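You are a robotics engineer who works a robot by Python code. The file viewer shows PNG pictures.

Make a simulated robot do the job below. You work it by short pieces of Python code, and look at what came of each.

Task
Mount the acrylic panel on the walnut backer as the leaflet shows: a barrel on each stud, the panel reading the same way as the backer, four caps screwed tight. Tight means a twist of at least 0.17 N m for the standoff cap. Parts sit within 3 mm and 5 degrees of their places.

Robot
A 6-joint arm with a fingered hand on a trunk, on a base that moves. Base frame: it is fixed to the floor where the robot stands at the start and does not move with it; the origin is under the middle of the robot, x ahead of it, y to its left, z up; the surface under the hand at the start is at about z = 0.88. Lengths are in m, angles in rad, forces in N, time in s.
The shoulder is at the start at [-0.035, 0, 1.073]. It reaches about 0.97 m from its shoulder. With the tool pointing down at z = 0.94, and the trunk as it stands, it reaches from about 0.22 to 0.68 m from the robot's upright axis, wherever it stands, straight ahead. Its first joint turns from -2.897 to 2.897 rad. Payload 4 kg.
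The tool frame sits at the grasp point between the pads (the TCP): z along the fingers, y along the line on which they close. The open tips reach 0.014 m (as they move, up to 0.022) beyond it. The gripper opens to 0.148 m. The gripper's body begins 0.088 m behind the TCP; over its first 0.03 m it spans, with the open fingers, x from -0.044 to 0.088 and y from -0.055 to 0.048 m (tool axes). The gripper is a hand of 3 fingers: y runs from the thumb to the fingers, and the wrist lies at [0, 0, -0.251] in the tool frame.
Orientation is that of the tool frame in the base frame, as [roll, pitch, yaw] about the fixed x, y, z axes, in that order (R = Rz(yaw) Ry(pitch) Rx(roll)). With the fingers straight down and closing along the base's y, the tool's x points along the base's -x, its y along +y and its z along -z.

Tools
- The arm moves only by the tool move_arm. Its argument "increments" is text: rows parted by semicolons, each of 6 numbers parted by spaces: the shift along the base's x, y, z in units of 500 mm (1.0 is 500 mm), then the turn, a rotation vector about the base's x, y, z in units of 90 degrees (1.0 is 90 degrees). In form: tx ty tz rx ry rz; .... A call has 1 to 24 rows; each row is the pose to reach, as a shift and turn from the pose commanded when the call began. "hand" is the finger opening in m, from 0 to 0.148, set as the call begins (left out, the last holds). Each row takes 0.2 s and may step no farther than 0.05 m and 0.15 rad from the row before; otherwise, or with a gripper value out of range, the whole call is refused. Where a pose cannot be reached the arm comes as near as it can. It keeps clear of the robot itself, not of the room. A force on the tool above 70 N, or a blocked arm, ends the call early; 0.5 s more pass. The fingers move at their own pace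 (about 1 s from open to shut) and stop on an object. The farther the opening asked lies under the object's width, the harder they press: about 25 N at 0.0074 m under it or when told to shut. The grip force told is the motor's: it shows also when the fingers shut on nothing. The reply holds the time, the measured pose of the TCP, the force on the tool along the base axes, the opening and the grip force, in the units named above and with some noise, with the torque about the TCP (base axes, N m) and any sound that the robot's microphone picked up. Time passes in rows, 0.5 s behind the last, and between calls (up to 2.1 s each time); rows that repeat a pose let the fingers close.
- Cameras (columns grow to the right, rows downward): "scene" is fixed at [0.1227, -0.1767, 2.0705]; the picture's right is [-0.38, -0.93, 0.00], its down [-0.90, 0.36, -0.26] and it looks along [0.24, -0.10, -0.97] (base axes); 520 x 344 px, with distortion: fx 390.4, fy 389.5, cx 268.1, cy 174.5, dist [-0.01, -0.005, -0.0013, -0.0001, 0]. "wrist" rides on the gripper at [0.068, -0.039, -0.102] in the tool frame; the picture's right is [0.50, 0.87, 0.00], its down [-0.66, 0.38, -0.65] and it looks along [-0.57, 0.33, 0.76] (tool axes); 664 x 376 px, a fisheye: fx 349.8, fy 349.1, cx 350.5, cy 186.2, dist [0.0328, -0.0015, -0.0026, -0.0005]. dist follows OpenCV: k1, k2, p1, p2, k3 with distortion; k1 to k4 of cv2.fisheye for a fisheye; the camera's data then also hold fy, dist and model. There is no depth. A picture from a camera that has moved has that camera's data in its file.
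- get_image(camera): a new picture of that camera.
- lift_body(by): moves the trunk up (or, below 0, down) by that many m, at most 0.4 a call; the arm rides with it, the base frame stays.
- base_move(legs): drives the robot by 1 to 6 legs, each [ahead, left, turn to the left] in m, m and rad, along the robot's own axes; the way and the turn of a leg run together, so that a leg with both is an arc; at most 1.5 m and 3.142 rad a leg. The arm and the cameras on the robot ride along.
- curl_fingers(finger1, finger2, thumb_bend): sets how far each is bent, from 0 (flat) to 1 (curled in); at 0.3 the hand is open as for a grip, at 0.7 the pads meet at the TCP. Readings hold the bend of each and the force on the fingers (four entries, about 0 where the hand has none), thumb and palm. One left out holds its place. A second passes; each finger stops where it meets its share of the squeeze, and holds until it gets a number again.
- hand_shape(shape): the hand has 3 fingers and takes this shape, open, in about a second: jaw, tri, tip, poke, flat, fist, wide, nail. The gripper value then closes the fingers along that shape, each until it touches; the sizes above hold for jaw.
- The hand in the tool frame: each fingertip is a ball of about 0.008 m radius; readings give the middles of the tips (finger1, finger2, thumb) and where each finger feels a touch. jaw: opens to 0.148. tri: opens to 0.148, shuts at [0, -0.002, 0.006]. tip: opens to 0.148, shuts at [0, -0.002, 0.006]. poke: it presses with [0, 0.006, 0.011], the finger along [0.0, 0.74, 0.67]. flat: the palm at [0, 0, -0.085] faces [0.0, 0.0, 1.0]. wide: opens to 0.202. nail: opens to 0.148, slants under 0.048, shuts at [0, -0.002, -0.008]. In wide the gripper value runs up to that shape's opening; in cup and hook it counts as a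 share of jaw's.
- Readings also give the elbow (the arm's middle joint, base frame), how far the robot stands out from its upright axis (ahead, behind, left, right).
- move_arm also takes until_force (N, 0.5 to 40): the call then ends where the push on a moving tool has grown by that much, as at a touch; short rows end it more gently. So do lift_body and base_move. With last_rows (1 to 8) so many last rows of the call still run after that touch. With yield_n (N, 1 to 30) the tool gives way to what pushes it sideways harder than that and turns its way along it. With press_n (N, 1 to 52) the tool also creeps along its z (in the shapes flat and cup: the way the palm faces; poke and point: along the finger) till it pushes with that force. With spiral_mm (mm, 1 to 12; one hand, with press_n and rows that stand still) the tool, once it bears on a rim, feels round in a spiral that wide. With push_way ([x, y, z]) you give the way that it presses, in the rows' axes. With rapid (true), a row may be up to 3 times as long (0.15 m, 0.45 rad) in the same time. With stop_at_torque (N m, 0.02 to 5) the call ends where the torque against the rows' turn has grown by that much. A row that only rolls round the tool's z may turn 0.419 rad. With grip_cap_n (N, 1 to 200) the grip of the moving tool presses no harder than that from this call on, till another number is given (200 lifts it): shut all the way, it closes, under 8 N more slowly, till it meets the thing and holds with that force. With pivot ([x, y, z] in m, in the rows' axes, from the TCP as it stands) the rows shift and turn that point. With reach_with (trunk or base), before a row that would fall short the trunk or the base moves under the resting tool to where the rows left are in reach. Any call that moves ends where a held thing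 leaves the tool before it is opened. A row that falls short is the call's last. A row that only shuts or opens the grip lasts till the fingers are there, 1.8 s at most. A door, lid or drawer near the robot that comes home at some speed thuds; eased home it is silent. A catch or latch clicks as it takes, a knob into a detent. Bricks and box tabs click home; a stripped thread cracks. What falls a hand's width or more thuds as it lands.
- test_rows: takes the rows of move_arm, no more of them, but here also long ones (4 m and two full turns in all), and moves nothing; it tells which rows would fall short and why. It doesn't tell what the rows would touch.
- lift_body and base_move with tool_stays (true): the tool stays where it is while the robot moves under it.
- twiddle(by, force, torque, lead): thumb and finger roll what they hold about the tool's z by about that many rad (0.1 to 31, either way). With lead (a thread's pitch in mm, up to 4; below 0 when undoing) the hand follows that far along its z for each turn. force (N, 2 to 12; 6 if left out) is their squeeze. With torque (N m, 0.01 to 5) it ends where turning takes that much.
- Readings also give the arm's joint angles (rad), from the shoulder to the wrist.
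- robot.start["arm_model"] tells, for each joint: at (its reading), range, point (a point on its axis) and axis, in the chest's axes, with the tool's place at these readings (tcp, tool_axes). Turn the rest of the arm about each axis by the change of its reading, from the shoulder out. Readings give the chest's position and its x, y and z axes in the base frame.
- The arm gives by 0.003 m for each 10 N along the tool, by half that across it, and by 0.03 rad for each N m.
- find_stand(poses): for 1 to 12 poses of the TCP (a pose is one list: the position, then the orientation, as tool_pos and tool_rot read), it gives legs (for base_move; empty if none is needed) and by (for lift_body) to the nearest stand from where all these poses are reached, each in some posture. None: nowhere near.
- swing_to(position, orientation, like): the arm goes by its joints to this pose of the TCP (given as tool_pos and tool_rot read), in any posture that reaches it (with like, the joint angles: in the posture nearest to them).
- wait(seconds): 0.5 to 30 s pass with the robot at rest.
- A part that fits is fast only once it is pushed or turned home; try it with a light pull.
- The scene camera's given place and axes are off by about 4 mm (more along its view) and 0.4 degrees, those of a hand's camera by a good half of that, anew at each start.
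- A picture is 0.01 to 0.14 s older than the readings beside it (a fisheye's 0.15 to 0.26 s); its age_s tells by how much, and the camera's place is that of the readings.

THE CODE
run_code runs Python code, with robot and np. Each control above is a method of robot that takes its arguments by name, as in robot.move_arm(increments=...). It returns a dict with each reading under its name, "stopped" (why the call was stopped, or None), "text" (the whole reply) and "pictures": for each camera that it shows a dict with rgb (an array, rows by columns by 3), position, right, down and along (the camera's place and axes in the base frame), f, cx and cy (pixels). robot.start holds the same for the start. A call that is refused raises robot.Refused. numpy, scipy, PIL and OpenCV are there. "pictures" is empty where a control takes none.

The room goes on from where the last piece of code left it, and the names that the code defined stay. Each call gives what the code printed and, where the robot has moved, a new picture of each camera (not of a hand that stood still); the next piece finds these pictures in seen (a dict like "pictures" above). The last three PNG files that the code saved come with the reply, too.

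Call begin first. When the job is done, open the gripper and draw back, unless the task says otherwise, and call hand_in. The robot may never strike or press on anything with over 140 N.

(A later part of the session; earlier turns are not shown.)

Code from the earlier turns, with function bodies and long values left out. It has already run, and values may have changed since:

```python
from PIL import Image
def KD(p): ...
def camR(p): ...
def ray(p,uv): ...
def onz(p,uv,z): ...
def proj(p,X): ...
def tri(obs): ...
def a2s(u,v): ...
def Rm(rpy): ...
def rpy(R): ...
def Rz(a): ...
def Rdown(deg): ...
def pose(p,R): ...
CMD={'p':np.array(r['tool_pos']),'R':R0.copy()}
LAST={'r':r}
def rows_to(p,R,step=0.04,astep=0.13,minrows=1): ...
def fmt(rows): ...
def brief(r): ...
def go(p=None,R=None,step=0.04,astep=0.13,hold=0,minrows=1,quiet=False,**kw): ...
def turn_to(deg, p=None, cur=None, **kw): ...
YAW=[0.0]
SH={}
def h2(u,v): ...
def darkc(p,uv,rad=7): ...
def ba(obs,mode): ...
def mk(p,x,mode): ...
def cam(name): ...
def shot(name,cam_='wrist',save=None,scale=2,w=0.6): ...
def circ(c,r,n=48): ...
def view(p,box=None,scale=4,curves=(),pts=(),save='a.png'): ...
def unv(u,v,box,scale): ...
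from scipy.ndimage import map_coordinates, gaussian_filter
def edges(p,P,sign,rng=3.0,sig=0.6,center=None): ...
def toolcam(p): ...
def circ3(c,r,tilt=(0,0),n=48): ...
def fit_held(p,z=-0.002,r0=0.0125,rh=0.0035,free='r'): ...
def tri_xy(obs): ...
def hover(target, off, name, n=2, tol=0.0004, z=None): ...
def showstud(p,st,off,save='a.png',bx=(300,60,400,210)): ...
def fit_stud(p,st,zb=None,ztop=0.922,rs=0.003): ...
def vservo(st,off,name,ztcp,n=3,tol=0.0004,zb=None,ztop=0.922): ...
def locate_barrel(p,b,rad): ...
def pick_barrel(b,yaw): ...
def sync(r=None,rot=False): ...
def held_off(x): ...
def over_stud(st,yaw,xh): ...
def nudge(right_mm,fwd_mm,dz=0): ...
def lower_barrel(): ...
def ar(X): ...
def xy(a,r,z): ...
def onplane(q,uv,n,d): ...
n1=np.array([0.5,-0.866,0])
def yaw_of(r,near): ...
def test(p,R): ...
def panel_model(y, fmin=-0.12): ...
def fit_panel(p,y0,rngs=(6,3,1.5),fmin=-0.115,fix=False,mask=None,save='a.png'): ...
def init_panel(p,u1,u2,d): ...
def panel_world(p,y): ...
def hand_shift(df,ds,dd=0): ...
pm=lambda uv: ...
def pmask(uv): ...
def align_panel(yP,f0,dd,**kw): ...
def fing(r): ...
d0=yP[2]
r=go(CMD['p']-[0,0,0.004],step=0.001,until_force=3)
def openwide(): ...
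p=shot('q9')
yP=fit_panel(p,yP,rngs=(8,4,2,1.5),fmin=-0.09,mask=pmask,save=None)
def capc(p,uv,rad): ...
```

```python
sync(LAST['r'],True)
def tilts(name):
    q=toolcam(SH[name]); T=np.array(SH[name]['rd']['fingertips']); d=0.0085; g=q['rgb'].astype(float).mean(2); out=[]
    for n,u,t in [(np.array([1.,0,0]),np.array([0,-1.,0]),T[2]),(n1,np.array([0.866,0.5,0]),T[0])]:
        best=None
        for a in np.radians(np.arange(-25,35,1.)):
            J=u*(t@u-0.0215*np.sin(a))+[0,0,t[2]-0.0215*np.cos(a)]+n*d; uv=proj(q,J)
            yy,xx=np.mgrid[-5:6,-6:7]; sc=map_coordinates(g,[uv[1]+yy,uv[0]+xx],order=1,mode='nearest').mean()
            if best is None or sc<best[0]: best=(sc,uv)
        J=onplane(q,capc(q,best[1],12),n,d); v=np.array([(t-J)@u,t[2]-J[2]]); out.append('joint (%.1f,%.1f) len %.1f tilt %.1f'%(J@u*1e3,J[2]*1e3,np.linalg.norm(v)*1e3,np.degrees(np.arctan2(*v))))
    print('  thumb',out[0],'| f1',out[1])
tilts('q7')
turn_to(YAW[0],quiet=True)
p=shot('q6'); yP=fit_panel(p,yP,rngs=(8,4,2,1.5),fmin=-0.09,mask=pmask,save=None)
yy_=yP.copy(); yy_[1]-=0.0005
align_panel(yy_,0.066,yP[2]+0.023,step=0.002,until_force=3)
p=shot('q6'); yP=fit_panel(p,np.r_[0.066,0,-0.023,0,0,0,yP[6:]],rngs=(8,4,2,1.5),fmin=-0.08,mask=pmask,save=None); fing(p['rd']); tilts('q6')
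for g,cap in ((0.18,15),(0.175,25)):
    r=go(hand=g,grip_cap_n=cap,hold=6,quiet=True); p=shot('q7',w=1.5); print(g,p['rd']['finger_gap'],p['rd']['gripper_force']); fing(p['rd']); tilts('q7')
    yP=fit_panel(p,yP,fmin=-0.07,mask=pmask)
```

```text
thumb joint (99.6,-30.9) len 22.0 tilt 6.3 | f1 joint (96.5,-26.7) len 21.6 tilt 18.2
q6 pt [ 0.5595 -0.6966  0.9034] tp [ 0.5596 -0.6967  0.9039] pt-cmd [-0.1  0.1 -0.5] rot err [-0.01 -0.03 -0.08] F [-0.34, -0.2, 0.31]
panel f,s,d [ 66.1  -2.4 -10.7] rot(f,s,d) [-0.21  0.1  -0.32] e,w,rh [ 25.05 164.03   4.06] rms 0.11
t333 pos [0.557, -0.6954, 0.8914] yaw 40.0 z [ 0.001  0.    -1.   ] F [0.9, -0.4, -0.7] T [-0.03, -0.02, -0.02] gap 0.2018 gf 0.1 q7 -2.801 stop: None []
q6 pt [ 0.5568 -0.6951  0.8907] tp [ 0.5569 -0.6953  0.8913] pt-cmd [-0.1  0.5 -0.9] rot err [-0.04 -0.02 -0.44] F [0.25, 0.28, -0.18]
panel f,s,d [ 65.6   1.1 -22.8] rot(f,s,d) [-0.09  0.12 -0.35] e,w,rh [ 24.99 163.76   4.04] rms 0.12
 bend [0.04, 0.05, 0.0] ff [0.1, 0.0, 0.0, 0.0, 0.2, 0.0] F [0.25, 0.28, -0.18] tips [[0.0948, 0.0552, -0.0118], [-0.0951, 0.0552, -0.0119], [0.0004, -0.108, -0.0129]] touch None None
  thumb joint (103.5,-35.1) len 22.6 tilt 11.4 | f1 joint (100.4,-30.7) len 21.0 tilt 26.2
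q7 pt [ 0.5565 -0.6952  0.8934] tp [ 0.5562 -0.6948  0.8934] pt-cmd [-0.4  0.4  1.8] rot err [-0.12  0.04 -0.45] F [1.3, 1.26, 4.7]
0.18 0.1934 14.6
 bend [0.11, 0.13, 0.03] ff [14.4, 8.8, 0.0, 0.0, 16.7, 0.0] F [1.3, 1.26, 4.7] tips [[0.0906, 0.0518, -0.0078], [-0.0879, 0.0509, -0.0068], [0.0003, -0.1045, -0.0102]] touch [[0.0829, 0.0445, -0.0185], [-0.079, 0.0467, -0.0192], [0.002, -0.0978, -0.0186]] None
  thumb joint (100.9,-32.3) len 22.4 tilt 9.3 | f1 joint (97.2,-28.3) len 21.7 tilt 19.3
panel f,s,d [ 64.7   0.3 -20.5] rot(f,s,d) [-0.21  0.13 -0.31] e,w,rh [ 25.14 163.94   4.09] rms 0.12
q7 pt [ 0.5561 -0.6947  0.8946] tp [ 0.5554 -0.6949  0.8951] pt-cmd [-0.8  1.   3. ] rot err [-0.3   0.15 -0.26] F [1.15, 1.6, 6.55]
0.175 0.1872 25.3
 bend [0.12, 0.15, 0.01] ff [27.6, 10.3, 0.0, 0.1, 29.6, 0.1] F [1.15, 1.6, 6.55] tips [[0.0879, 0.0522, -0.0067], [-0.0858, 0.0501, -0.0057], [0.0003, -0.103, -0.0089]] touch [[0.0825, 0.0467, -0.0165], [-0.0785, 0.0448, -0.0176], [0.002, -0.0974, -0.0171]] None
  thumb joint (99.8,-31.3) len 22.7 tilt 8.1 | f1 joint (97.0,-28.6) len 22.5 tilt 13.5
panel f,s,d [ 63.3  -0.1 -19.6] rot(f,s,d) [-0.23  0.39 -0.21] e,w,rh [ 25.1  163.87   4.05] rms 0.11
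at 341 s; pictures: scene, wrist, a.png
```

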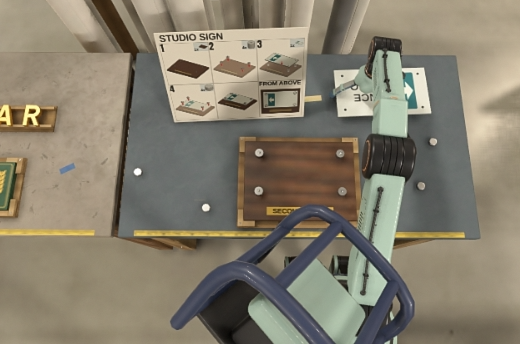

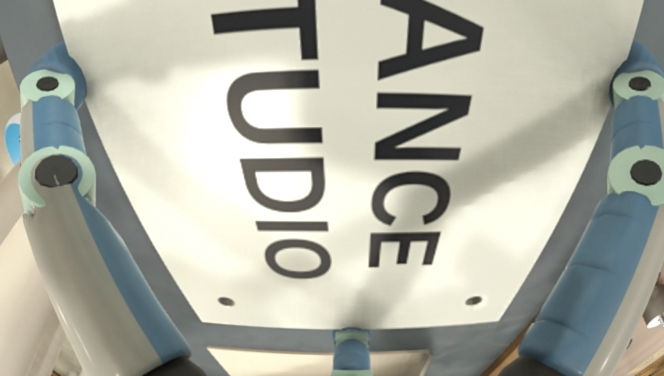

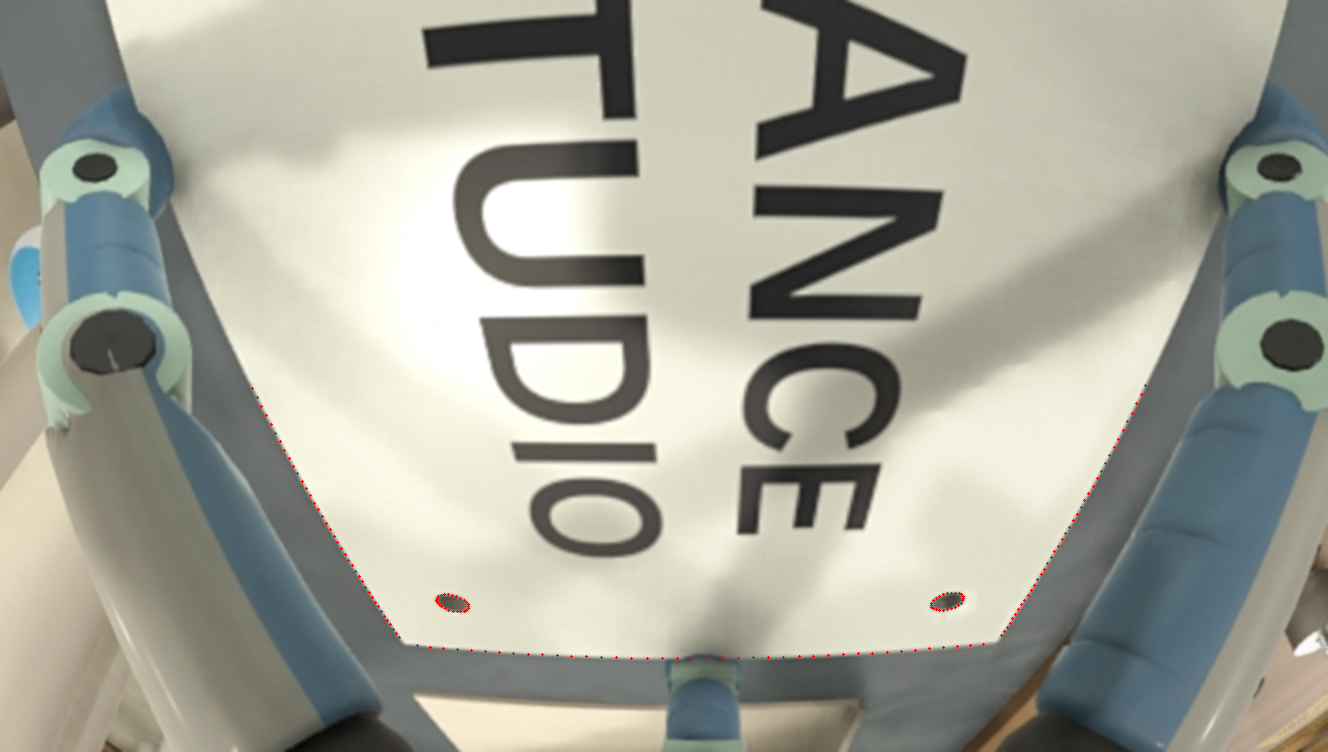

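```python
d0=yP[2]
for i in range(7):
    r=go(CMD['p']+[0,0,0.002],step=0.001,quiet=True)
    if r['stopped']: print(r['stopped']); break
    p=shot('q8'); yP=fit_panel(p,yP,fmin=-0.07,mask=pmask,fix=True); print('   ',p['rd']['finger forces'],p['rd'].get('touch'))
    if yP[2]-d0>0.004: print('slipping'); break
tilts('q8')
```

```text
q8 pt [ 0.5564 -0.6961  0.8941] tp [ 0.5562 -0.697   0.8945] pt-cmd [-0.4 -0.4  0.5] rot err [-0.24  0.22 -0.25] F [1.77, 0.41, 4.63]
panel f,s,d [ 63.5  -0.1 -19.4] rot(f,s,d) [-0.32  0.42 -0.16] e,w,rh [ 25.1  163.87   4.04] rms 0.12
    [28.8, 7.1, 0.1, 0.0, 31.5, 0.0] [[0.0825, 0.0458, -0.0174], [-0.078, 0.045, -0.018], [0.0025, -0.0969, -0.0167]]
q8 pt [ 0.5564 -0.6981  0.8943] tp [ 0.5564 -0.698   0.8947] pt-cmd [-0.4 -2.5 -1.2] rot err [-0.21  0.13 -0.3 ] F [0.74, 0.07, 0.57]
panel f,s,d [ 63.7  -0.3 -18.8] rot(f,s,d) [-0.24  0.39 -0.23] e,w,rh [ 25.1  163.87   4.06] rms 0.13
    [30.9, 5.3, 0.1, 0.1, 32.9, 0.1] [[0.083, 0.0466, -0.0164], [-0.078, 0.0453, -0.017], [0.0015, -0.0963, -0.0162]]
q8 pt [ 0.5564 -0.6973  0.897 ] tp [ 0.5559 -0.6972  0.8978] pt-cmd [-0.4 -1.7 -0.6] rot err [ 0.05  0.28 -0.3 ] F [0.6, 0.47, -1.21]
panel f,s,d [ 63.9  -1.  -17. ] rot(f,s,d) [-0.46  0.12 -0.33] e,w,rh [ 25.1  163.87   4.04] rms 0.12
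    [30.6, 4.5, 0.1, 0.0, 32.8, 0.0] [[0.0835, 0.0469, -0.0154], [-0.0781, 0.046, -0.0141], [0.0026, -0.0954, -0.0159]]
q8 pt [ 0.5564 -0.6974  0.8984] tp [ 0.5564 -0.6974  0.8988] pt-cmd [-0.5 -1.7 -1.2] rot err [ 0.16  0.31 -0.25] F [-0.48, -0.19, -0.52]
panel f,s,d [ 64.1  -2.  -15.5] rot(f,s,d) [-1.22  0.12 -0.38] e,w,rh [ 25.1  163.87   4.05] rms 0.11
    [29.4, 4.1, 0.0, 0.1, 31.1, 0.0] [[0.0828, 0.0472, -0.0118], [-0.0796, 0.0459, -0.014], [0.0029, -0.0944, -0.0149]]
slipping
  thumb joint (98.2,-29.8) len 22.6 tilt 4.3 | f1 joint (95.8,-28.8) len 23.0 tilt 16.1
at 348 s; pictures: scene, wrist, a.png
```

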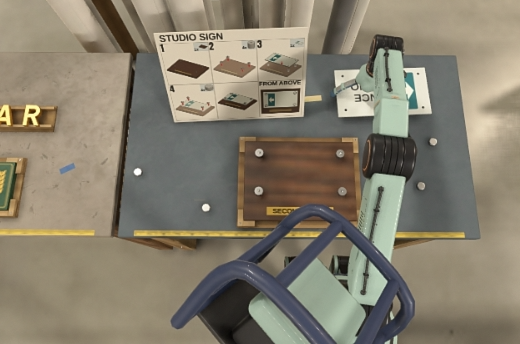

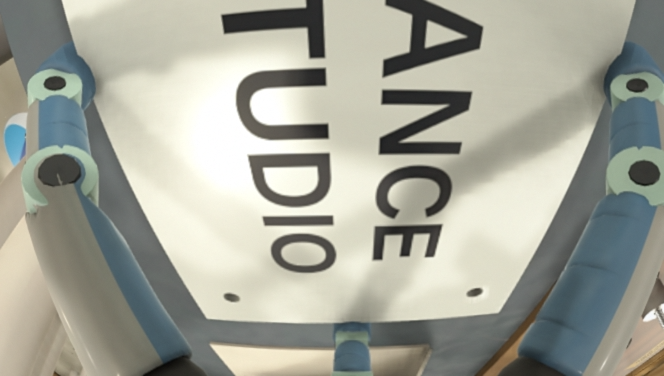

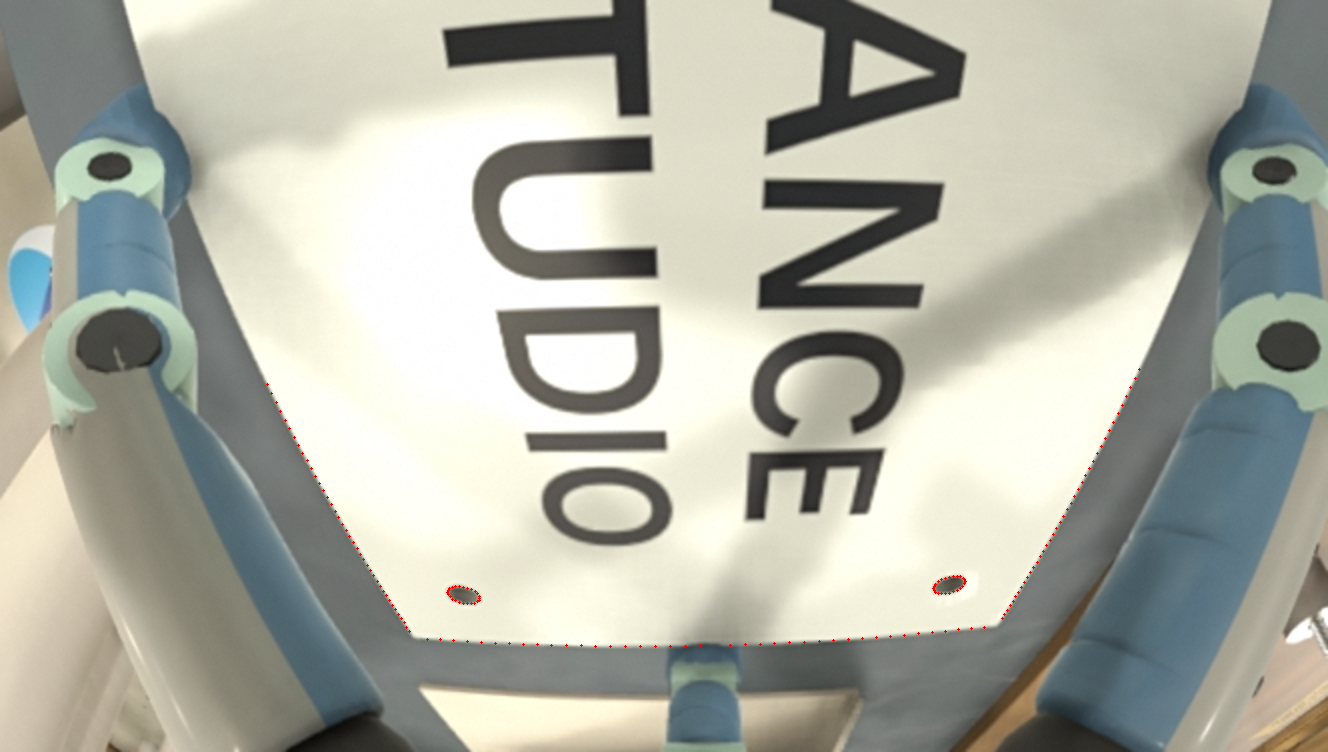

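```python
r=go(CMD['p']-[0,0,0.003],step=0.001,quiet=True)
openwide()
def sync(r=None,rot=False):
    r=r or LAST['r']; CMD['p']=np.array(r['tool_pos'],float)
    if rot: CMD['R']=Rm(r['tool_rot'])
def rel_target(y,yd):
    # hand pose that puts the (world-fixed) panel at yd
    _,R,o=panel_model(y); _,Rd,od=panel_model(np.r_[yd,y[6:]])
    Rrel=R@Rd.T; prel=o-Rrel@od
    return CMD['p']+CMD['R']@prel,CMD['R']@Rrel
p=shot('q9'); sync(LAST['r'],True); yP=fit_panel(p,yP,rngs=(8,4,2,1.5),fmin=-0.07,mask=pmask,save=None); panel_world(p,yP)
RHO=np.radians(4.0)
go(CMD['p']+[0,0,0.02],step=0.01,quiet=True); yP[2]+=0.02
yd=np.array([0.066,0.003,0.004,RHO,0,0]); go(*rel_target(yP,yd),step=0.01,astep=0.03)
p=shot('q5'); yP=fit_panel(p,np.r_[yd,yP[6:]],rngs=(8,4,2,1.5),fmin=-0.08,mask=pmask,save=None)
yd=np.array([0.066,0.003,-0.010,RHO,0,0]); go(*rel_target(yP,yd),step=0.003,until_force=3)
p=shot('q5'); yP=fit_panel(p,np.r_[yd,yP[6:]],rngs=(8,4,2,1.5),fmin=-0.08,mask=pmask,save=None)
yd=np.array([0.066,0.003,-0.0235,RHO,0,0]); go(*rel_target(yP,yd),step=0.002,until_force=3)
p=shot('q6'); yP=fit_panel(p,np.r_[yd,yP[6:]],rngs=(8,4,2,1.5),fmin=-0.07,mask=pmask); fing(p['rd']); panel_world(p,yP);
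```

```text
t352 pos [0.556, -0.6967, 0.8979] yaw 40.1 z [-0.021  0.004 -1.   ] F [0.2, -0.06, 0.22] T [0.0, -0.02, 0.04] gap 0.1996 gf 0.1 q7 -2.801 stop: None []
q9 pt [ 0.5553 -0.6967  0.8983] tp [ 0.556  -0.6967  0.8979] pt-cmd [-1.5 -1.   1.7] rot err [ 0.19  1.15 -0.21] F [0.15, 0.24, 0.12]
panel f,s,d [ 64.   -1.8 -15.7] rot(f,s,d) [-1.37  0.31 -0.31] e,w,rh [ 25.12 163.64   4.05] rms 0.13
  hole-mid world [ 0.5757 -0.6359  0.9138] [0.772 0.374] azimuth 70.49 normal [ 0.0043  0.0005 -1.    ]
t354 pos [0.5519, -0.6955, 0.9144] yaw 40.8 z [ 0.087 -0.026 -0.996] F [-0.2, -0.1, 0.1] T [0.01, 0.02, -0.02] gap 0.1996 gf 0.1 q7 -2.841 stop: None []
q5 pt [ 0.5522 -0.6963  0.9137] tp [ 0.5518 -0.6955  0.9145] pt-cmd [ 1.4  0.7 -3.4] rot err [-0.21 -1.15  0.03] F [-0.43, -0.46, 0.0]
panel f,s,d [65.4  2.8  1.8] rot(f,s,d) [ 5.03 -0.25 -0.02] e,w,rh [ 25.01 163.84   4.07] rms 0.12
t356 pos [0.5525, -0.6963, 0.9049] yaw 40.5 z [ 0.071 -0.02  -0.997] F [-0.7, 0.0, -0.1] T [0.0, 0.02, 0.02] gap 0.1996 gf 0.1 q7 -2.838 stop: None []
q5 pt [ 0.5526 -0.6965  0.9042] tp [ 0.5525 -0.6962  0.9051] pt-cmd [ 1.6  1.3 -1.4] rot err [ 0.07 -1.18  0.06] F [-0.08, 0.19, 0.22]
panel f,s,d [65.4  2.6 -8.9] rot(f,s,d) [ 4.   -0.3  -0.01] e,w,rh [ 25.01 163.88   4.06] rms 0.12
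t359 pos [0.5504, -0.6976, 0.8902] yaw 40.7 z [ 0.068 -0.027 -0.997] F [0.2, -0.2, 0.7] T [-0.03, 0.03, 0.0] gap 0.2017 gf 0.0 q7 -2.834 stop: None []
q6 pt [ 0.5507 -0.6975  0.8894] tp [ 0.5503 -0.6979  0.8901] pt-cmd [-0.4  1.1 -2. ] rot err [-0.07 -1.05  0.15] F [-0.27, 1.04, 0.74]
panel f,s,d [ 67.4   4.4 -23.7] rot(f,s,d) [3.95 0.3  0.03] e,w,rh [ 25.08 163.92   4.05] rms 0.12
 bend [0.05, 0.05, 0.0] ff [0.8, 0.2, 0.0, 0.0, 0.5, 0.0] F [-0.27, 1.04, 0.74] tips [[0.0942, 0.0556, -0.0109], [-0.095, 0.0555, -0.0117], [0.0003, -0.1101, -0.0142]] touch [[0.0801, 0.0428, -0.0269], None, [0.0029, -0.1035, -0.0165]] None
  hole-mid world [ 0.5757 -0.6348  0.9131] [0.7716 0.3729] azimuth 70.59 normal [ 0.0037  0.0011 -1.    ]
at 360 s; pictures: scene, wrist, a.png
```

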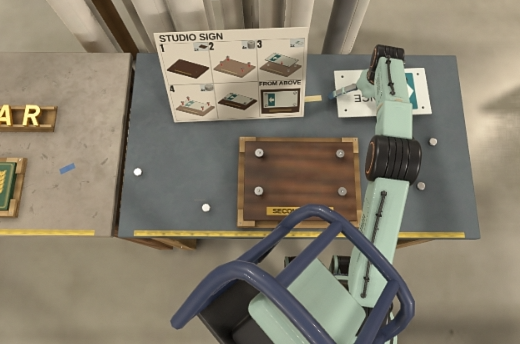

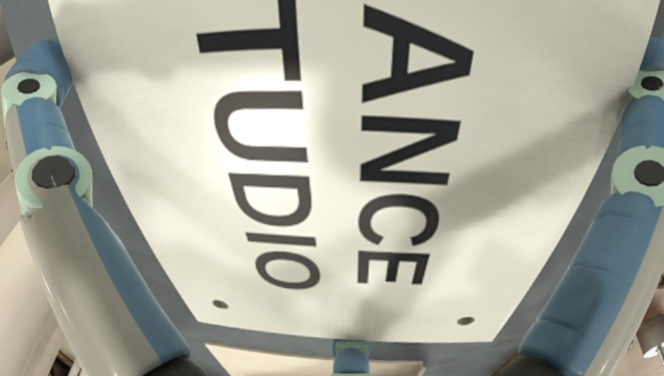

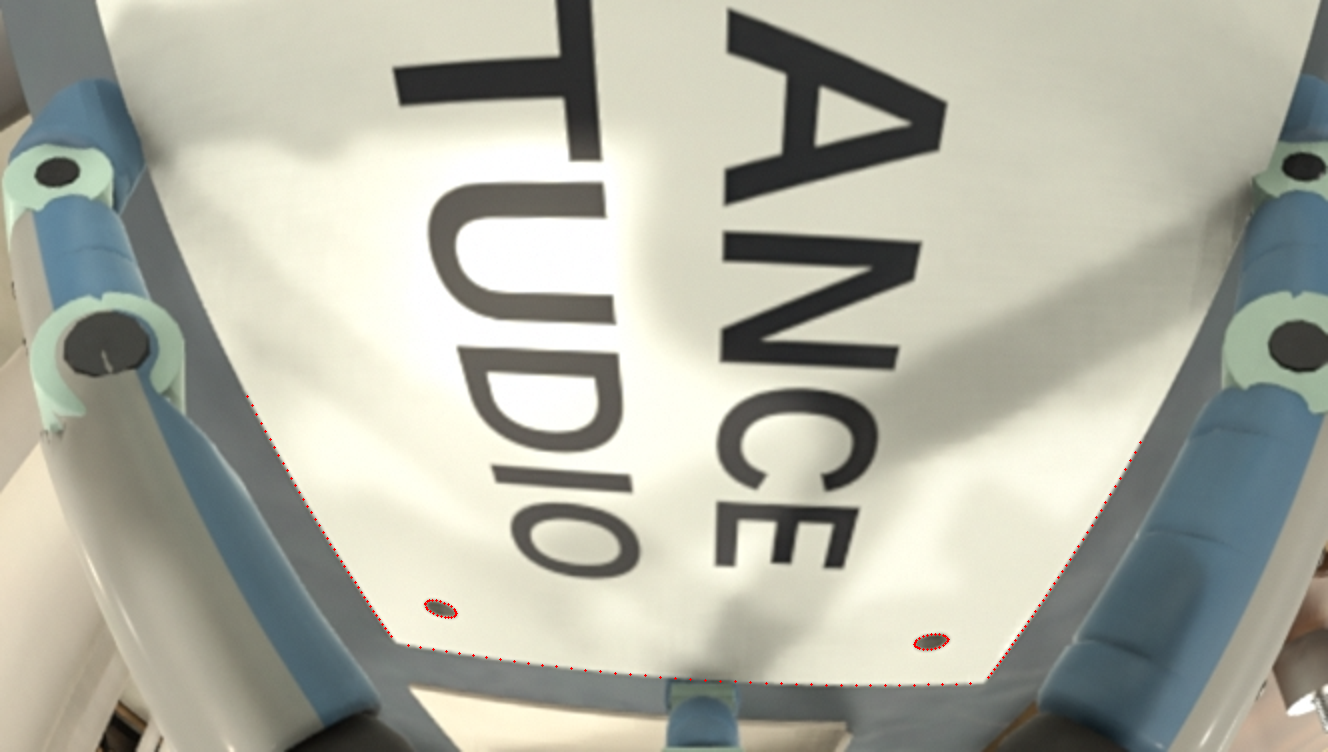

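```python
r=go(hand=0.178,grip_cap_n=22,hold=8,quiet=True); p=shot('q7',w=1.5); print(p['rd']['finger_gap'],p['rd']['gripper_force']); fing(p['rd']); tilts('q7')
yP=fit_panel(p,yP,rngs=(10,5,2,1.5),fmin=-0.07,mask=pmask,fix=True,save='b.png')
d0=yP[2]
for i in range(7):
    r=go(CMD['p']+[0,0,0.002],step=0.001,quiet=True)
    if r['stopped']: print(r['stopped']); break
    p=shot('q8'); yP=fit_panel(p,yP,fmin=-0.07,mask=pmask,fix=True); print('   ',p['rd']['finger forces'],p['rd'].get('touch'))
    if yP[2]-d0>0.004: print('slipping'); break
tilts('q8'); fing(p['rd'])
```

```text
q7 pt [ 0.5516 -0.6977  0.892 ] tp [ 0.552  -0.6978  0.892 ] pt-cmd [0.5 0.9 0.6] rot err [-0.17 -1.47  0.25] F [2.03, -0.4, 4.26]
0.1972 8.3
 bend [0.07, 0.09, 0.02] ff [4.7, 3.7, 0.1, 0.1, 8.0, 0.0] F [2.03, -0.4, 4.26] tips [[0.0927, 0.0533, -0.0103], [-0.0923, 0.0518, -0.0083], [-0.0005, -0.1059, -0.0113]] touch [[0.0803, 0.0428, -0.0263], [-0.08, 0.0462, -0.02], [0.0036, -0.1001, -0.013]] None
  thumb joint (101.8,-33.1) len 22.2 tilt 10.8 | f1 joint (99.8,-29.4) len 20.4 tilt 20.5
panel f,s,d [ 64.9   3.9 -21.8] rot(f,s,d) [4.36 0.23 0.28] e,w,rh [ 25.08 163.92   4.02] rms 0.11
q8 pt [ 0.5513 -0.6972  0.8929] tp [ 0.5516 -0.6969  0.8927] pt-cmd [ 0.1  1.4 -0.5] rot err [-0.28 -1.19  0.32] F [1.34, -0.1, 2.96]
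panel f,s,d [ 65.    2.3 -20.9] rot(f,s,d) [4.17 0.35 0.09] e,w,rh [ 25.08 163.92   4.05] rms 0.12
    [5.4, 3.6, 0.1, 0.0, 8.6, 0.1] [[0.0818, 0.0445, -0.0254], [-0.079, 0.046, -0.0207], [0.0033, -0.0994, -0.0124]]
q8 pt [ 0.5515 -0.6984  0.8941] tp [ 0.5518 -0.6986  0.8942] pt-cmd [ 0.4  0.2 -1.3] rot err [-0.2  -1.16  0.28] F [0.7, 0.36, 2.45]
panel f,s,d [ 64.8   1.4 -19.6] rot(f,s,d) [ 4.07  0.36 -0.02] e,w,rh [ 25.08 163.92   4.02] rms 0.13
    [10.3, 7.5, 0.0, 0.1, 11.7, 0.0] [[0.0822, 0.0449, -0.0231], [-0.0788, 0.0461, -0.018], [0.0026, -0.098, -0.0112]]
q8 pt [ 0.5519 -0.6989  0.8976] tp [ 0.5521 -0.6991  0.8981] pt-cmd [ 0.7 -0.3  0.2] rot err [-0.48 -1.27  0.15] F [0.51, 1.12, 2.09]
panel f,s,d [ 62.4   1.8 -17.3] rot(f,s,d) [4.24 0.59 0.41] e,w,rh [ 25.07 163.91   4.03] rms 0.12
    [18.5, 11.5, 0.0, 0.0, 19.2, 0.0] [[0.0818, 0.0453, -0.0209], [-0.0769, 0.0442, -0.0163], [0.0018, -0.0984, -0.0074]]
slipping
  thumb joint (99.2,-30.5) len 22.6 tilt 7.4 | f1 joint (97.7,-28.3) len 21.5 tilt 16.9
 bend [0.11, 0.16, 0.04] ff [18.5, 11.5, 0.0, 0.0, 19.2, 0.0] F [0.51, 1.12, 2.09] tips [[0.0898, 0.0524, -0.0077], [-0.0851, 0.0485, -0.0042], [-0.0004, -0.1021, -0.0081]] touch [[0.0818, 0.0453, -0.0209], [-0.0769, 0.0442, -0.0163], [0.0018, -0.0984, -0.0074]] None
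at 369 s; pictures: scene, wrist, b.png, a.png
```

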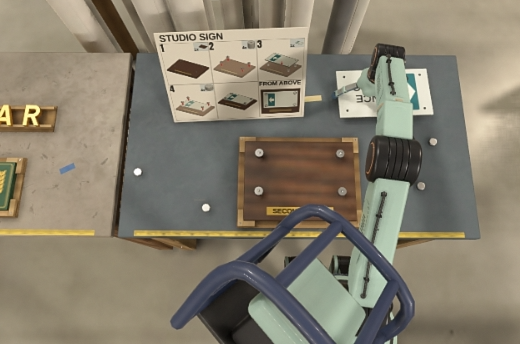

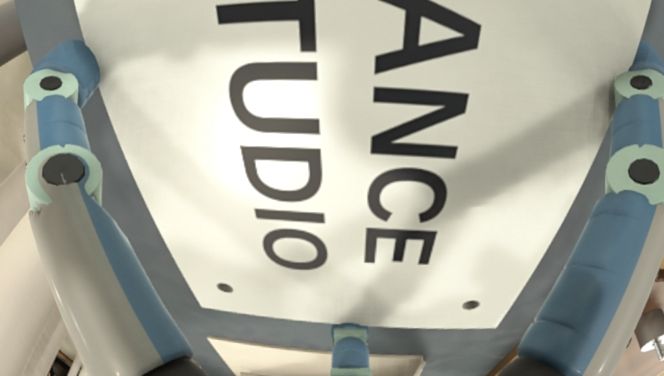

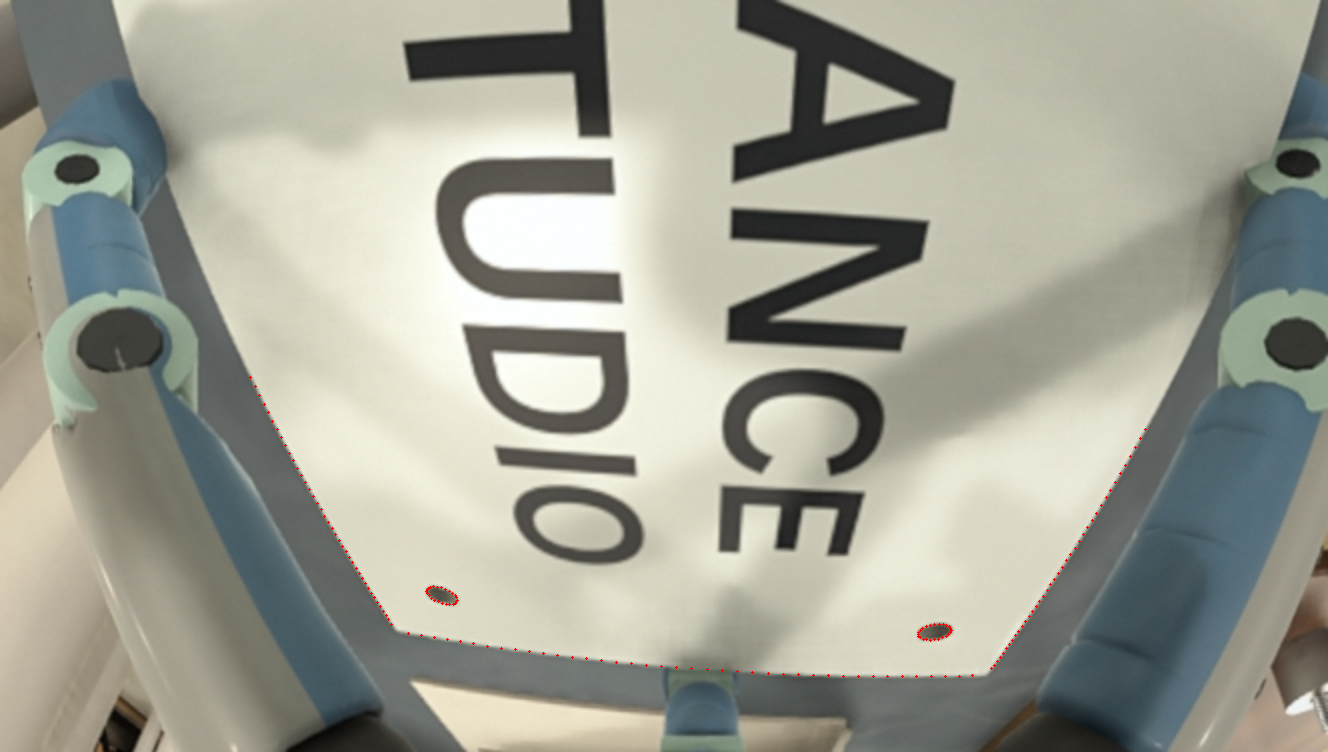

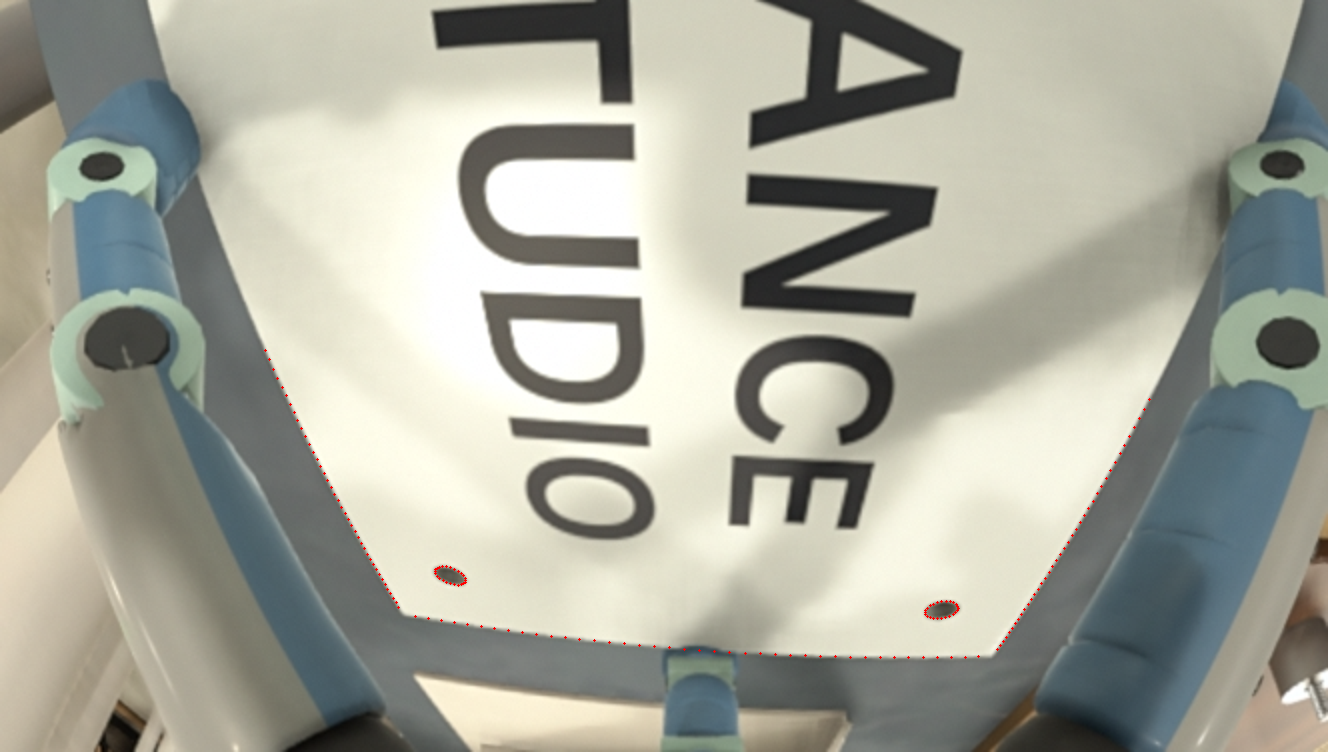

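```python
openwide()
def rise(dz,**kw):
    tgt=CMD['p']+[0,0,dz]
    for i in range(3):
        r=go([CMD['p'][0],CMD['p'][1],tgt[2]],step=0.015,**kw)
        if not r['stopped']: break
rise(0.07)
p=shot('q9'); sync(LAST['r'],True)
turn_to(40,xy(0.70,0.45,1.02)); p=shot('q10',w=1.5); sync(LAST['r'],True)
ims=[];CUR={}
robot.curl_fingers(finger1=0.3,finger2=0.3,thumb_bend=0.3)
for b_ in (0.5,0.6,0.7,0.8,0.9,1.0):
    robot.curl_fingers(thumb_bend=b_); p=shot('ct%d'%(b_*10),w=1.0); print('thumb',b_,p['rd']['bend'],p['rd']['fingertips'][2]); ims.append(p['rgb'][40:300,60:460])
robot.curl_fingers(thumb_bend=0.3)
Image.fromarray(np.vstack([np.hstack(ims[:3]),np.hstack(ims[3:])])).save('a.png'); ims=[]
for b_ in (0.5,0.6,0.7,0.8,0.9,1.0):
    robot.curl_fingers(finger1=b_); p=shot('cf%d'%(b_*10),w=1.0); t=np.array(p['rd']['fingertips'][0]); print('f1',b_,p['rd']['bend'],t,t@[0.866,0.5,0]); ims.append(p['rgb'][40:300,240:640])
robot.curl_fingers(finger1=0.3)
Image.fromarray(np.vstack([np.hstack(ims[:3]),np.hstack(ims[3:])])).save('b.png')
```

```text
t371 pos [0.5521, -0.6992, 0.8974] yaw 40.8 z [ 0.071 -0.026 -0.997] F [0.11, 0.6, 0.52] T [0.02, -0.02, -0.01] gap 0.201 gf 0.0 q7 -2.838 stop: None []
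t372 pos [0.5522, -0.7011, 0.9655] yaw 40.7 z [ 0.07  -0.029 -0.997] F [-0.5, 0.7, -0.5] T [0.02, 0.03, 0.03] gap 0.201 gf 0.1 q7 -2.834 stop: None []
q9 pt [ 0.5524 -0.7     0.9655] tp [ 0.5522 -0.7008  0.9657] pt-cmd [ 1.3 -1.4 -1.9] rot err [-0.17 -1.25  0.2 ] F [-0.08, 0.3, -0.23]
t374 pos [0.4808, -0.6791, 1.0203] yaw 39.7 z [ 0. -0. -1.] F [0.3, -0.5, 0.3] T [0.02, 0.0, 0.0] gap 0.201 gf 0.0 q7 -2.845 stop: None []
q10 pt [ 0.4821 -0.6788  1.0205] tp [ 0.4826 -0.6785  1.0213] pt-cmd [1.6 0.6 0.5] rot err [ 0.03  0.04 -0.24] F [0.11, -0.01, 0.16]
ct5 pt [ 0.4821 -0.6788  1.0205] tp [ 0.4826 -0.6785  1.0213] pt-cmd [-0.5 -0.3 -0.8] rot err [-0.04 -0.01 -0.09] F [-0.16, -0.15, -0.06]
thumb 0.5 [0.3, 0.19, 0.37] [0.0004, -0.051, 0.0077]
ct6 pt [ 0.4821 -0.6788  1.0205] tp [ 0.4826 -0.6785  1.0213] pt-cmd [-0.5 -0.3 -0.8] rot err [-0.04 -0.01 -0.09] F [-0.02, 0.02, 0.14]
thumb 0.6 [0.3, 0.19, 0.6] [-0.0006, -0.0248, 0.005]
ct7 pt [ 0.4821 -0.6788  1.0205] tp [ 0.4826 -0.6785  1.0213] pt-cmd [-0.5 -0.3 -0.8] rot err [-0.04 -0.01 -0.09] F [0.01, 0.21, 0.13]
thumb 0.7 [0.3, 0.18, 0.7] [-0.0001, -0.0082, 0.0064]
ct8 pt [ 0.4821 -0.6788  1.0205] tp [ 0.4826 -0.6785  1.0213] pt-cmd [-0.5 -0.3 -0.8] rot err [-0.04 -0.01 -0.09] F [-0.03, -0.08, 0.14]
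thumb 0.8 [0.3, 0.3, 0.81] [0.0, 0.0091, -0.0054]
ct9 pt [ 0.4821 -0.6788  1.0205] tp [ 0.4826 -0.6785  1.0213] pt-cmd [-0.5 -0.3 -0.8] rot err [-0.04 -0.01 -0.09] F [0.04, -0.07, -0.14]
thumb 0.9 [0.3, 0.3, 0.95] [0.0005, 0.0219, -0.0258]
ct10 pt [ 0.4821 -0.6788  1.0205] tp [ 0.4826 -0.6784  1.0213] pt-cmd [-0.5 -0.3 -0.8] rot err [-0.04 -0.01 -0.09] F [0.09, -0.05, 0.09]
thumb 1.0 [0.3, 0.3, 1.0] [-0.0006, 0.0269, -0.0419]
cf5 pt [ 0.4821 -0.6788  1.0205] tp [ 0.4826 -0.6785  1.0213] pt-cmd [-0.5 -0.3 -0.8] rot err [-0.04 -0.01 -0.09] F [0.0, 0.21, -0.16]
f1 0.5 [0.5, 0.3, 0.31] [0.0384 0.0217 0.0058] 0.044104399999999995
cf6 pt [ 0.4821 -0.6788  1.0205] tp [ 0.4826 -0.6785  1.0213] pt-cmd [-0.5 -0.3 -0.8] rot err [-0.04 -0.01 -0.09] F [-0.07, 0.0, 0.08]
f1 0.6 [0.6, 0.3, 0.3] [0.0224 0.0129 0.0062] 0.0258484
cf7 pt [ 0.4821 -0.6788  1.0205] tp [ 0.4826 -0.6785  1.0213] pt-cmd [-0.5 -0.3 -0.8] rot err [-0.04 -0.01 -0.09] F [-0.18, -0.03, 0.14]
f1 0.7 [0.7, 0.3, 0.31] [0.0071 0.0044 0.0058] 0.008348600000000001
cf8 pt [ 0.4821 -0.6788  1.0205] tp [ 0.4826 -0.6785  1.0213] pt-cmd [-0.5 -0.3 -0.8] rot err [-0.04 -0.01 -0.09] F [-0.1, 0.01, -0.19]
f1 0.8 [0.8, 0.3, 0.31] [-0.0073 -0.0037 -0.0086] -0.0081718
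cf9 pt [ 0.4821 -0.6788  1.0205] tp [ 0.4826 -0.6785  1.0213] pt-cmd [-0.5 -0.3 -0.8] rot err [-0.04 -0.01 -0.09] F [0.11, -0.05, 0.12]
f1 0.9 [0.9, 0.3, 0.31] [-0.0154 -0.0083 -0.0266] -0.0174864
cf10 pt [ 0.4821 -0.6788  1.0205] tp [ 0.4826 -0.6785  1.0213] pt-cmd [-0.5 -0.3 -0.8] rot err [-0.04 -0.01 -0.09] F [0.0, 0.39, 0.08]
f1 1.0 [1.0, 0.3, 0.31] [-0.0177 -0.0105 -0.0448] -0.0205782
at 405 s; pictures: scene, wrist, a.png, b.png
```

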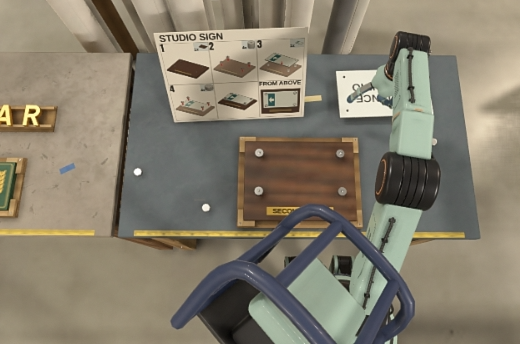

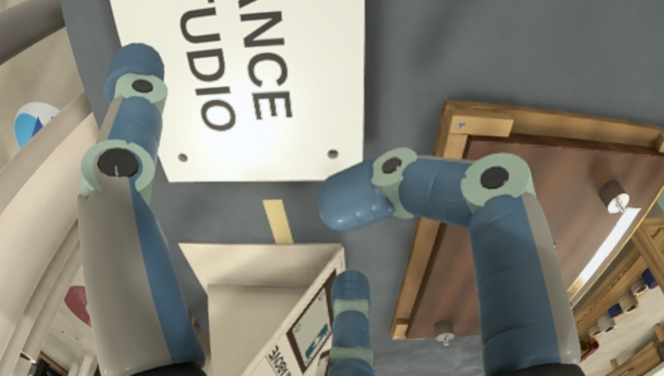

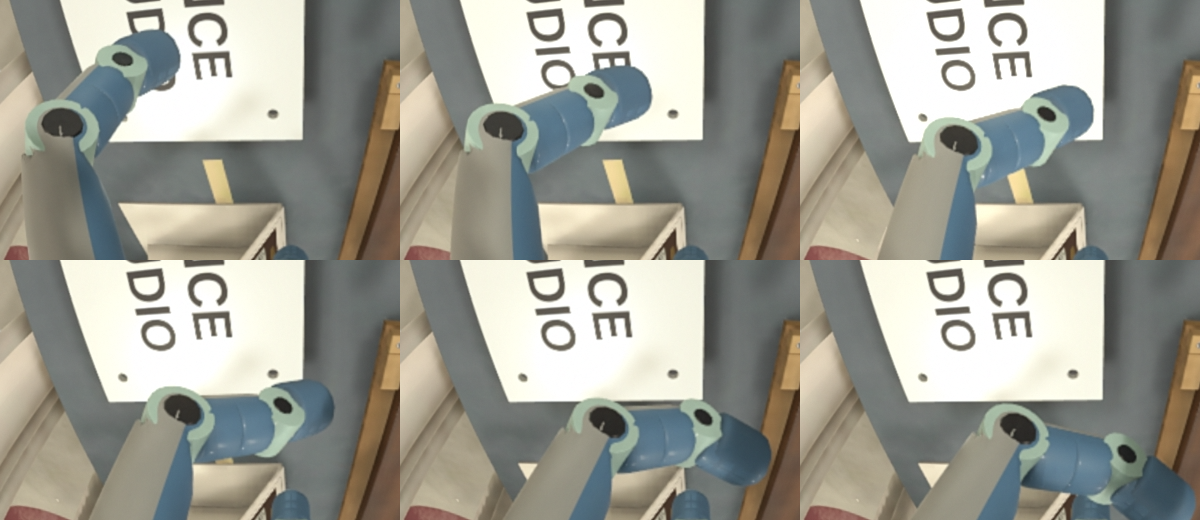

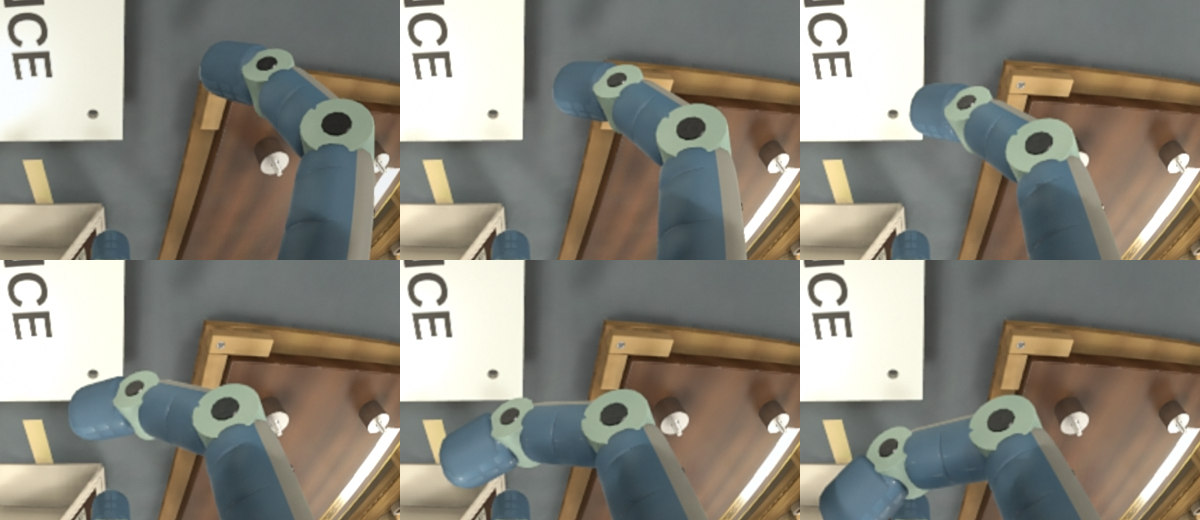

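```python
thp={5:((122,59),(62,123)),6:((194,91),(103,125)),7:((246,114),(158,140)),8:((283,145),(182,148)),9:((304,155),(205,160)),10:((325,194),(218,168))}
fp={5:((266,64),(336,124)),6:((217,80),(291,129)),7:((166,103),(238,145)),8:((135,128),(225,149)),9:((113,155),(213,155)),10:((88,189),(202,153))}
KIN={}
for b_,(j,m) in thp.items():
    q=toolcam(SH['ct%d'%b_]); o=np.array([60,40])
    J=onplane(q,capc(q,np.array(j)+o,13),np.array([1,0,0]),0.0085); M=onplane(q,capc(q,np.array(m)+o,24),np.array([1,0,0]),0.0095); t=np.array(SH['ct%d'%b_]['rd']['fingertips'][2])
    a=[np.array([-P_[1],P_[2]])*1000 for P_ in(M,J,t)]; KIN['t',b_]=a
    print('thumb',b_,np.round(a,1).tolist(),'len',[round(float(np.linalg.norm(a[i+1]-a[i])),1) for i in(0,1)],'inward slant',[round(float(np.degrees(np.arctan2(*((a[i+1]-a[i])*[-1,1]))))) for i in(0,1)])
for b_,(j,m) in fp.items():
    q=toolcam(SH['cf%d'%b_]); o=np.array([240,40])
    J=onplane(q,capc(q,np.array(j)+o,13),n1,0.0085); M=onplane(q,capc(q,np.array(m)+o,24),n1,0.0095); t=np.array(SH['cf%d'%b_]['rd']['fingertips'][0])
    a=[np.array([P_@[0.866,0.5,0],P_[2]])*1000 for P_ in(M,J,t)]; KIN['f',b_]=a
    print('f1',b_,np.round(a,1).tolist(),'len',[round(float(np.linalg.norm(a[i+1]-a[i])),1) for i in(0,1)],'inward slant',[round(float(np.degrees(np.arctan2(*((a[i+1]-a[i])*[-1,1]))))) for i in(0,1)])
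p=shot('q11',w=2,save='a.png'); fing(p['rd'])
```

```text
thumb 5 [[65.0, -46.6], [63.2, -12.3], [51.0, 7.7]] len [34.3, 23.5] inward slant [3, 31]
thumb 6 [[55.9, -42.2], [38.7, -12.5], [24.8, 5.0]] len [34.3, 22.3] inward slant [30, 39]
thumb 7 [[42.2, -39.0], [20.6, -12.2], [8.2, 6.4]] len [34.4, 22.4] inward slant [39, 34]
thumb 8 [[35.8, -38.9], [7.2, -19.7], [-9.1, -5.4]] len [34.4, 21.7] inward slant [56, 49]
thumb 9 [[28.8, -39.6], [-0.2, -21.1], [-21.9, -25.8]] len [34.4, 22.2] inward slant [57, 102]
thumb 10 [[25.7, -40.3], [-8.2, -33.1], [-26.9, -41.9]] len [34.7, 20.7] inward slant [78, 115]
f1 5 [[65.0, -46.7], [59.7, -11.9], [44.1, 5.8]] len [35.2, 23.6] inward slant [9, 41]
f1 6 [[54.9, -42.2], [43.4, -9.2], [25.8, 6.2]] len [35.0, 23.4] inward slant [19, 49]
f1 7 [[41.8, -40.0], [25.0, -9.8], [8.3, 5.8]] len [34.6, 22.8] inward slant [29, 47]
f1 8 [[38.2, -39.9], [13.9, -15.2], [-8.2, -8.6]] len [34.7, 23.0] inward slant [45, 73]
f1 9 [[35.1, -40.3], [4.9, -23.5], [-17.5, -26.6]] len [34.6, 22.6] inward slant [61, 98]
f1 10 [[31.5, -40.5], [-2.3, -33.3], [-20.6, -44.8]] len [34.6, 21.5] inward slant [78, 122]
q11 pt [ 0.4821 -0.6788  1.0205] tp [ 0.4826 -0.6785  1.0213] pt-cmd [-0.5 -0.3 -0.8] rot err [-0.04 -0.01 -0.09] F [0.05, -0.06, -0.04]
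 bend [0.36, 0.3, 0.31] ff [0.0, 0.1, 0.1, 0.0, 0.1, 0.0] F [0.05, -0.06, -0.04] tips [[0.0605, 0.0351, 0.0083], [-0.0709, 0.0411, 0.0059], [0.0, -0.0817, 0.0058]] touch None None
at 407 s; pictures: scene, wrist, a.png
```

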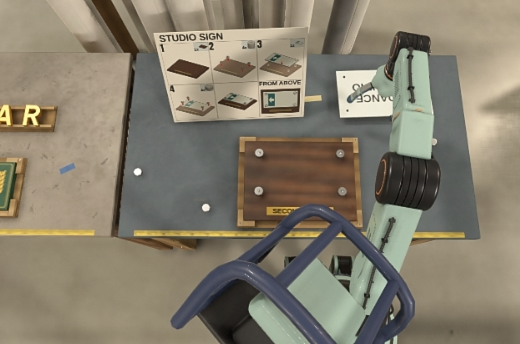

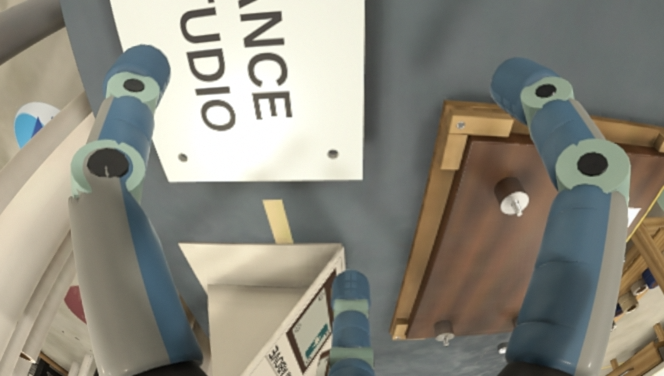

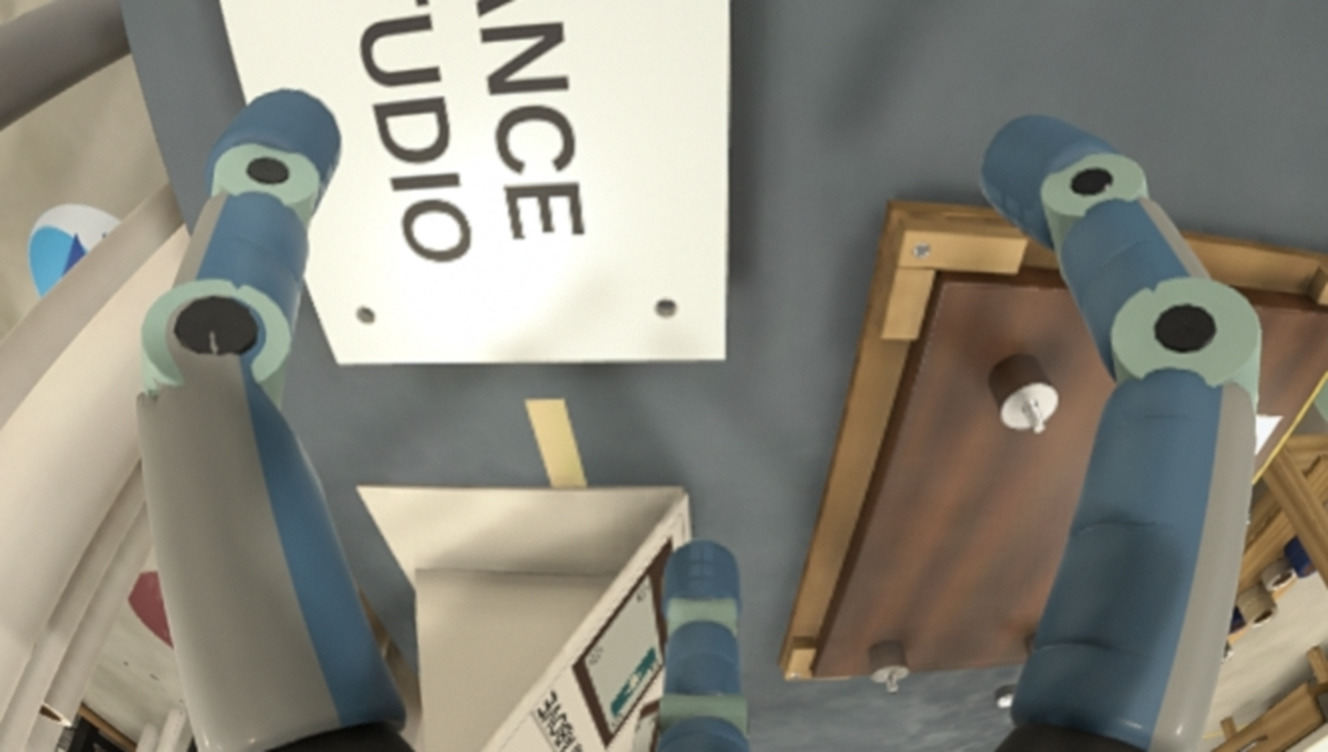

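```python
robot.hand_shape(shape='tri')
for k,uvs in {'p2':[(531,589),(863,529)],'p3':[(960,487),(745,610)]}.items():
    for uv in uvs: print(k,ar(onz(cam(k),h2(*uv),0.88)))
turn_to(-52,xy(0.60,0.50,0.955)); p=shot('k1',save='a.png')
turn_to(10,xy(0.70,0.69,0.97)); p=shot('k2',save='b.png')
```

```text
p2 [0.7213 0.5825]
p2 [0.7216 0.3811]
p3 [0.7212 0.3841]
p3 [0.721 0.525]
t411 pos [0.3661, -0.6855, 0.9544] yaw -51.9 z [ 0.002  0.002 -1.   ] F [-1.1, -0.6, 0.0] T [0.01, 0.0, -0.02] gap 0.147 gf 0.1 q7 -1.417 stop: None []
k1 pt [ 0.3661 -0.686   0.9535] tp [ 0.3666 -0.6855  0.9544] pt-cmd [-2.9  2.4 -1.5] rot err [ 0.03 -0.1   0.22] F [0.45, -0.23, 0.05]
t414 pos [0.3899, -0.9004, 0.9691] yaw 10.2 z [ 0.002  0.002 -1.   ] F [-0.2, -0.3, -0.6] T [0.0, -0.01, -0.03] gap 0.147 gf 0.2 q7 -2.704 stop: None []
k2 pt [ 0.3893 -0.8998  0.9688] tp [ 0.3899 -0.9     0.9688] pt-cmd [-1.2  2.2 -1.2] rot err [ 0.07 -0.08  0.05] F [-0.14, -0.35, 0.15]
at 414 s; pictures: scene, wrist, a.png, b.png
```

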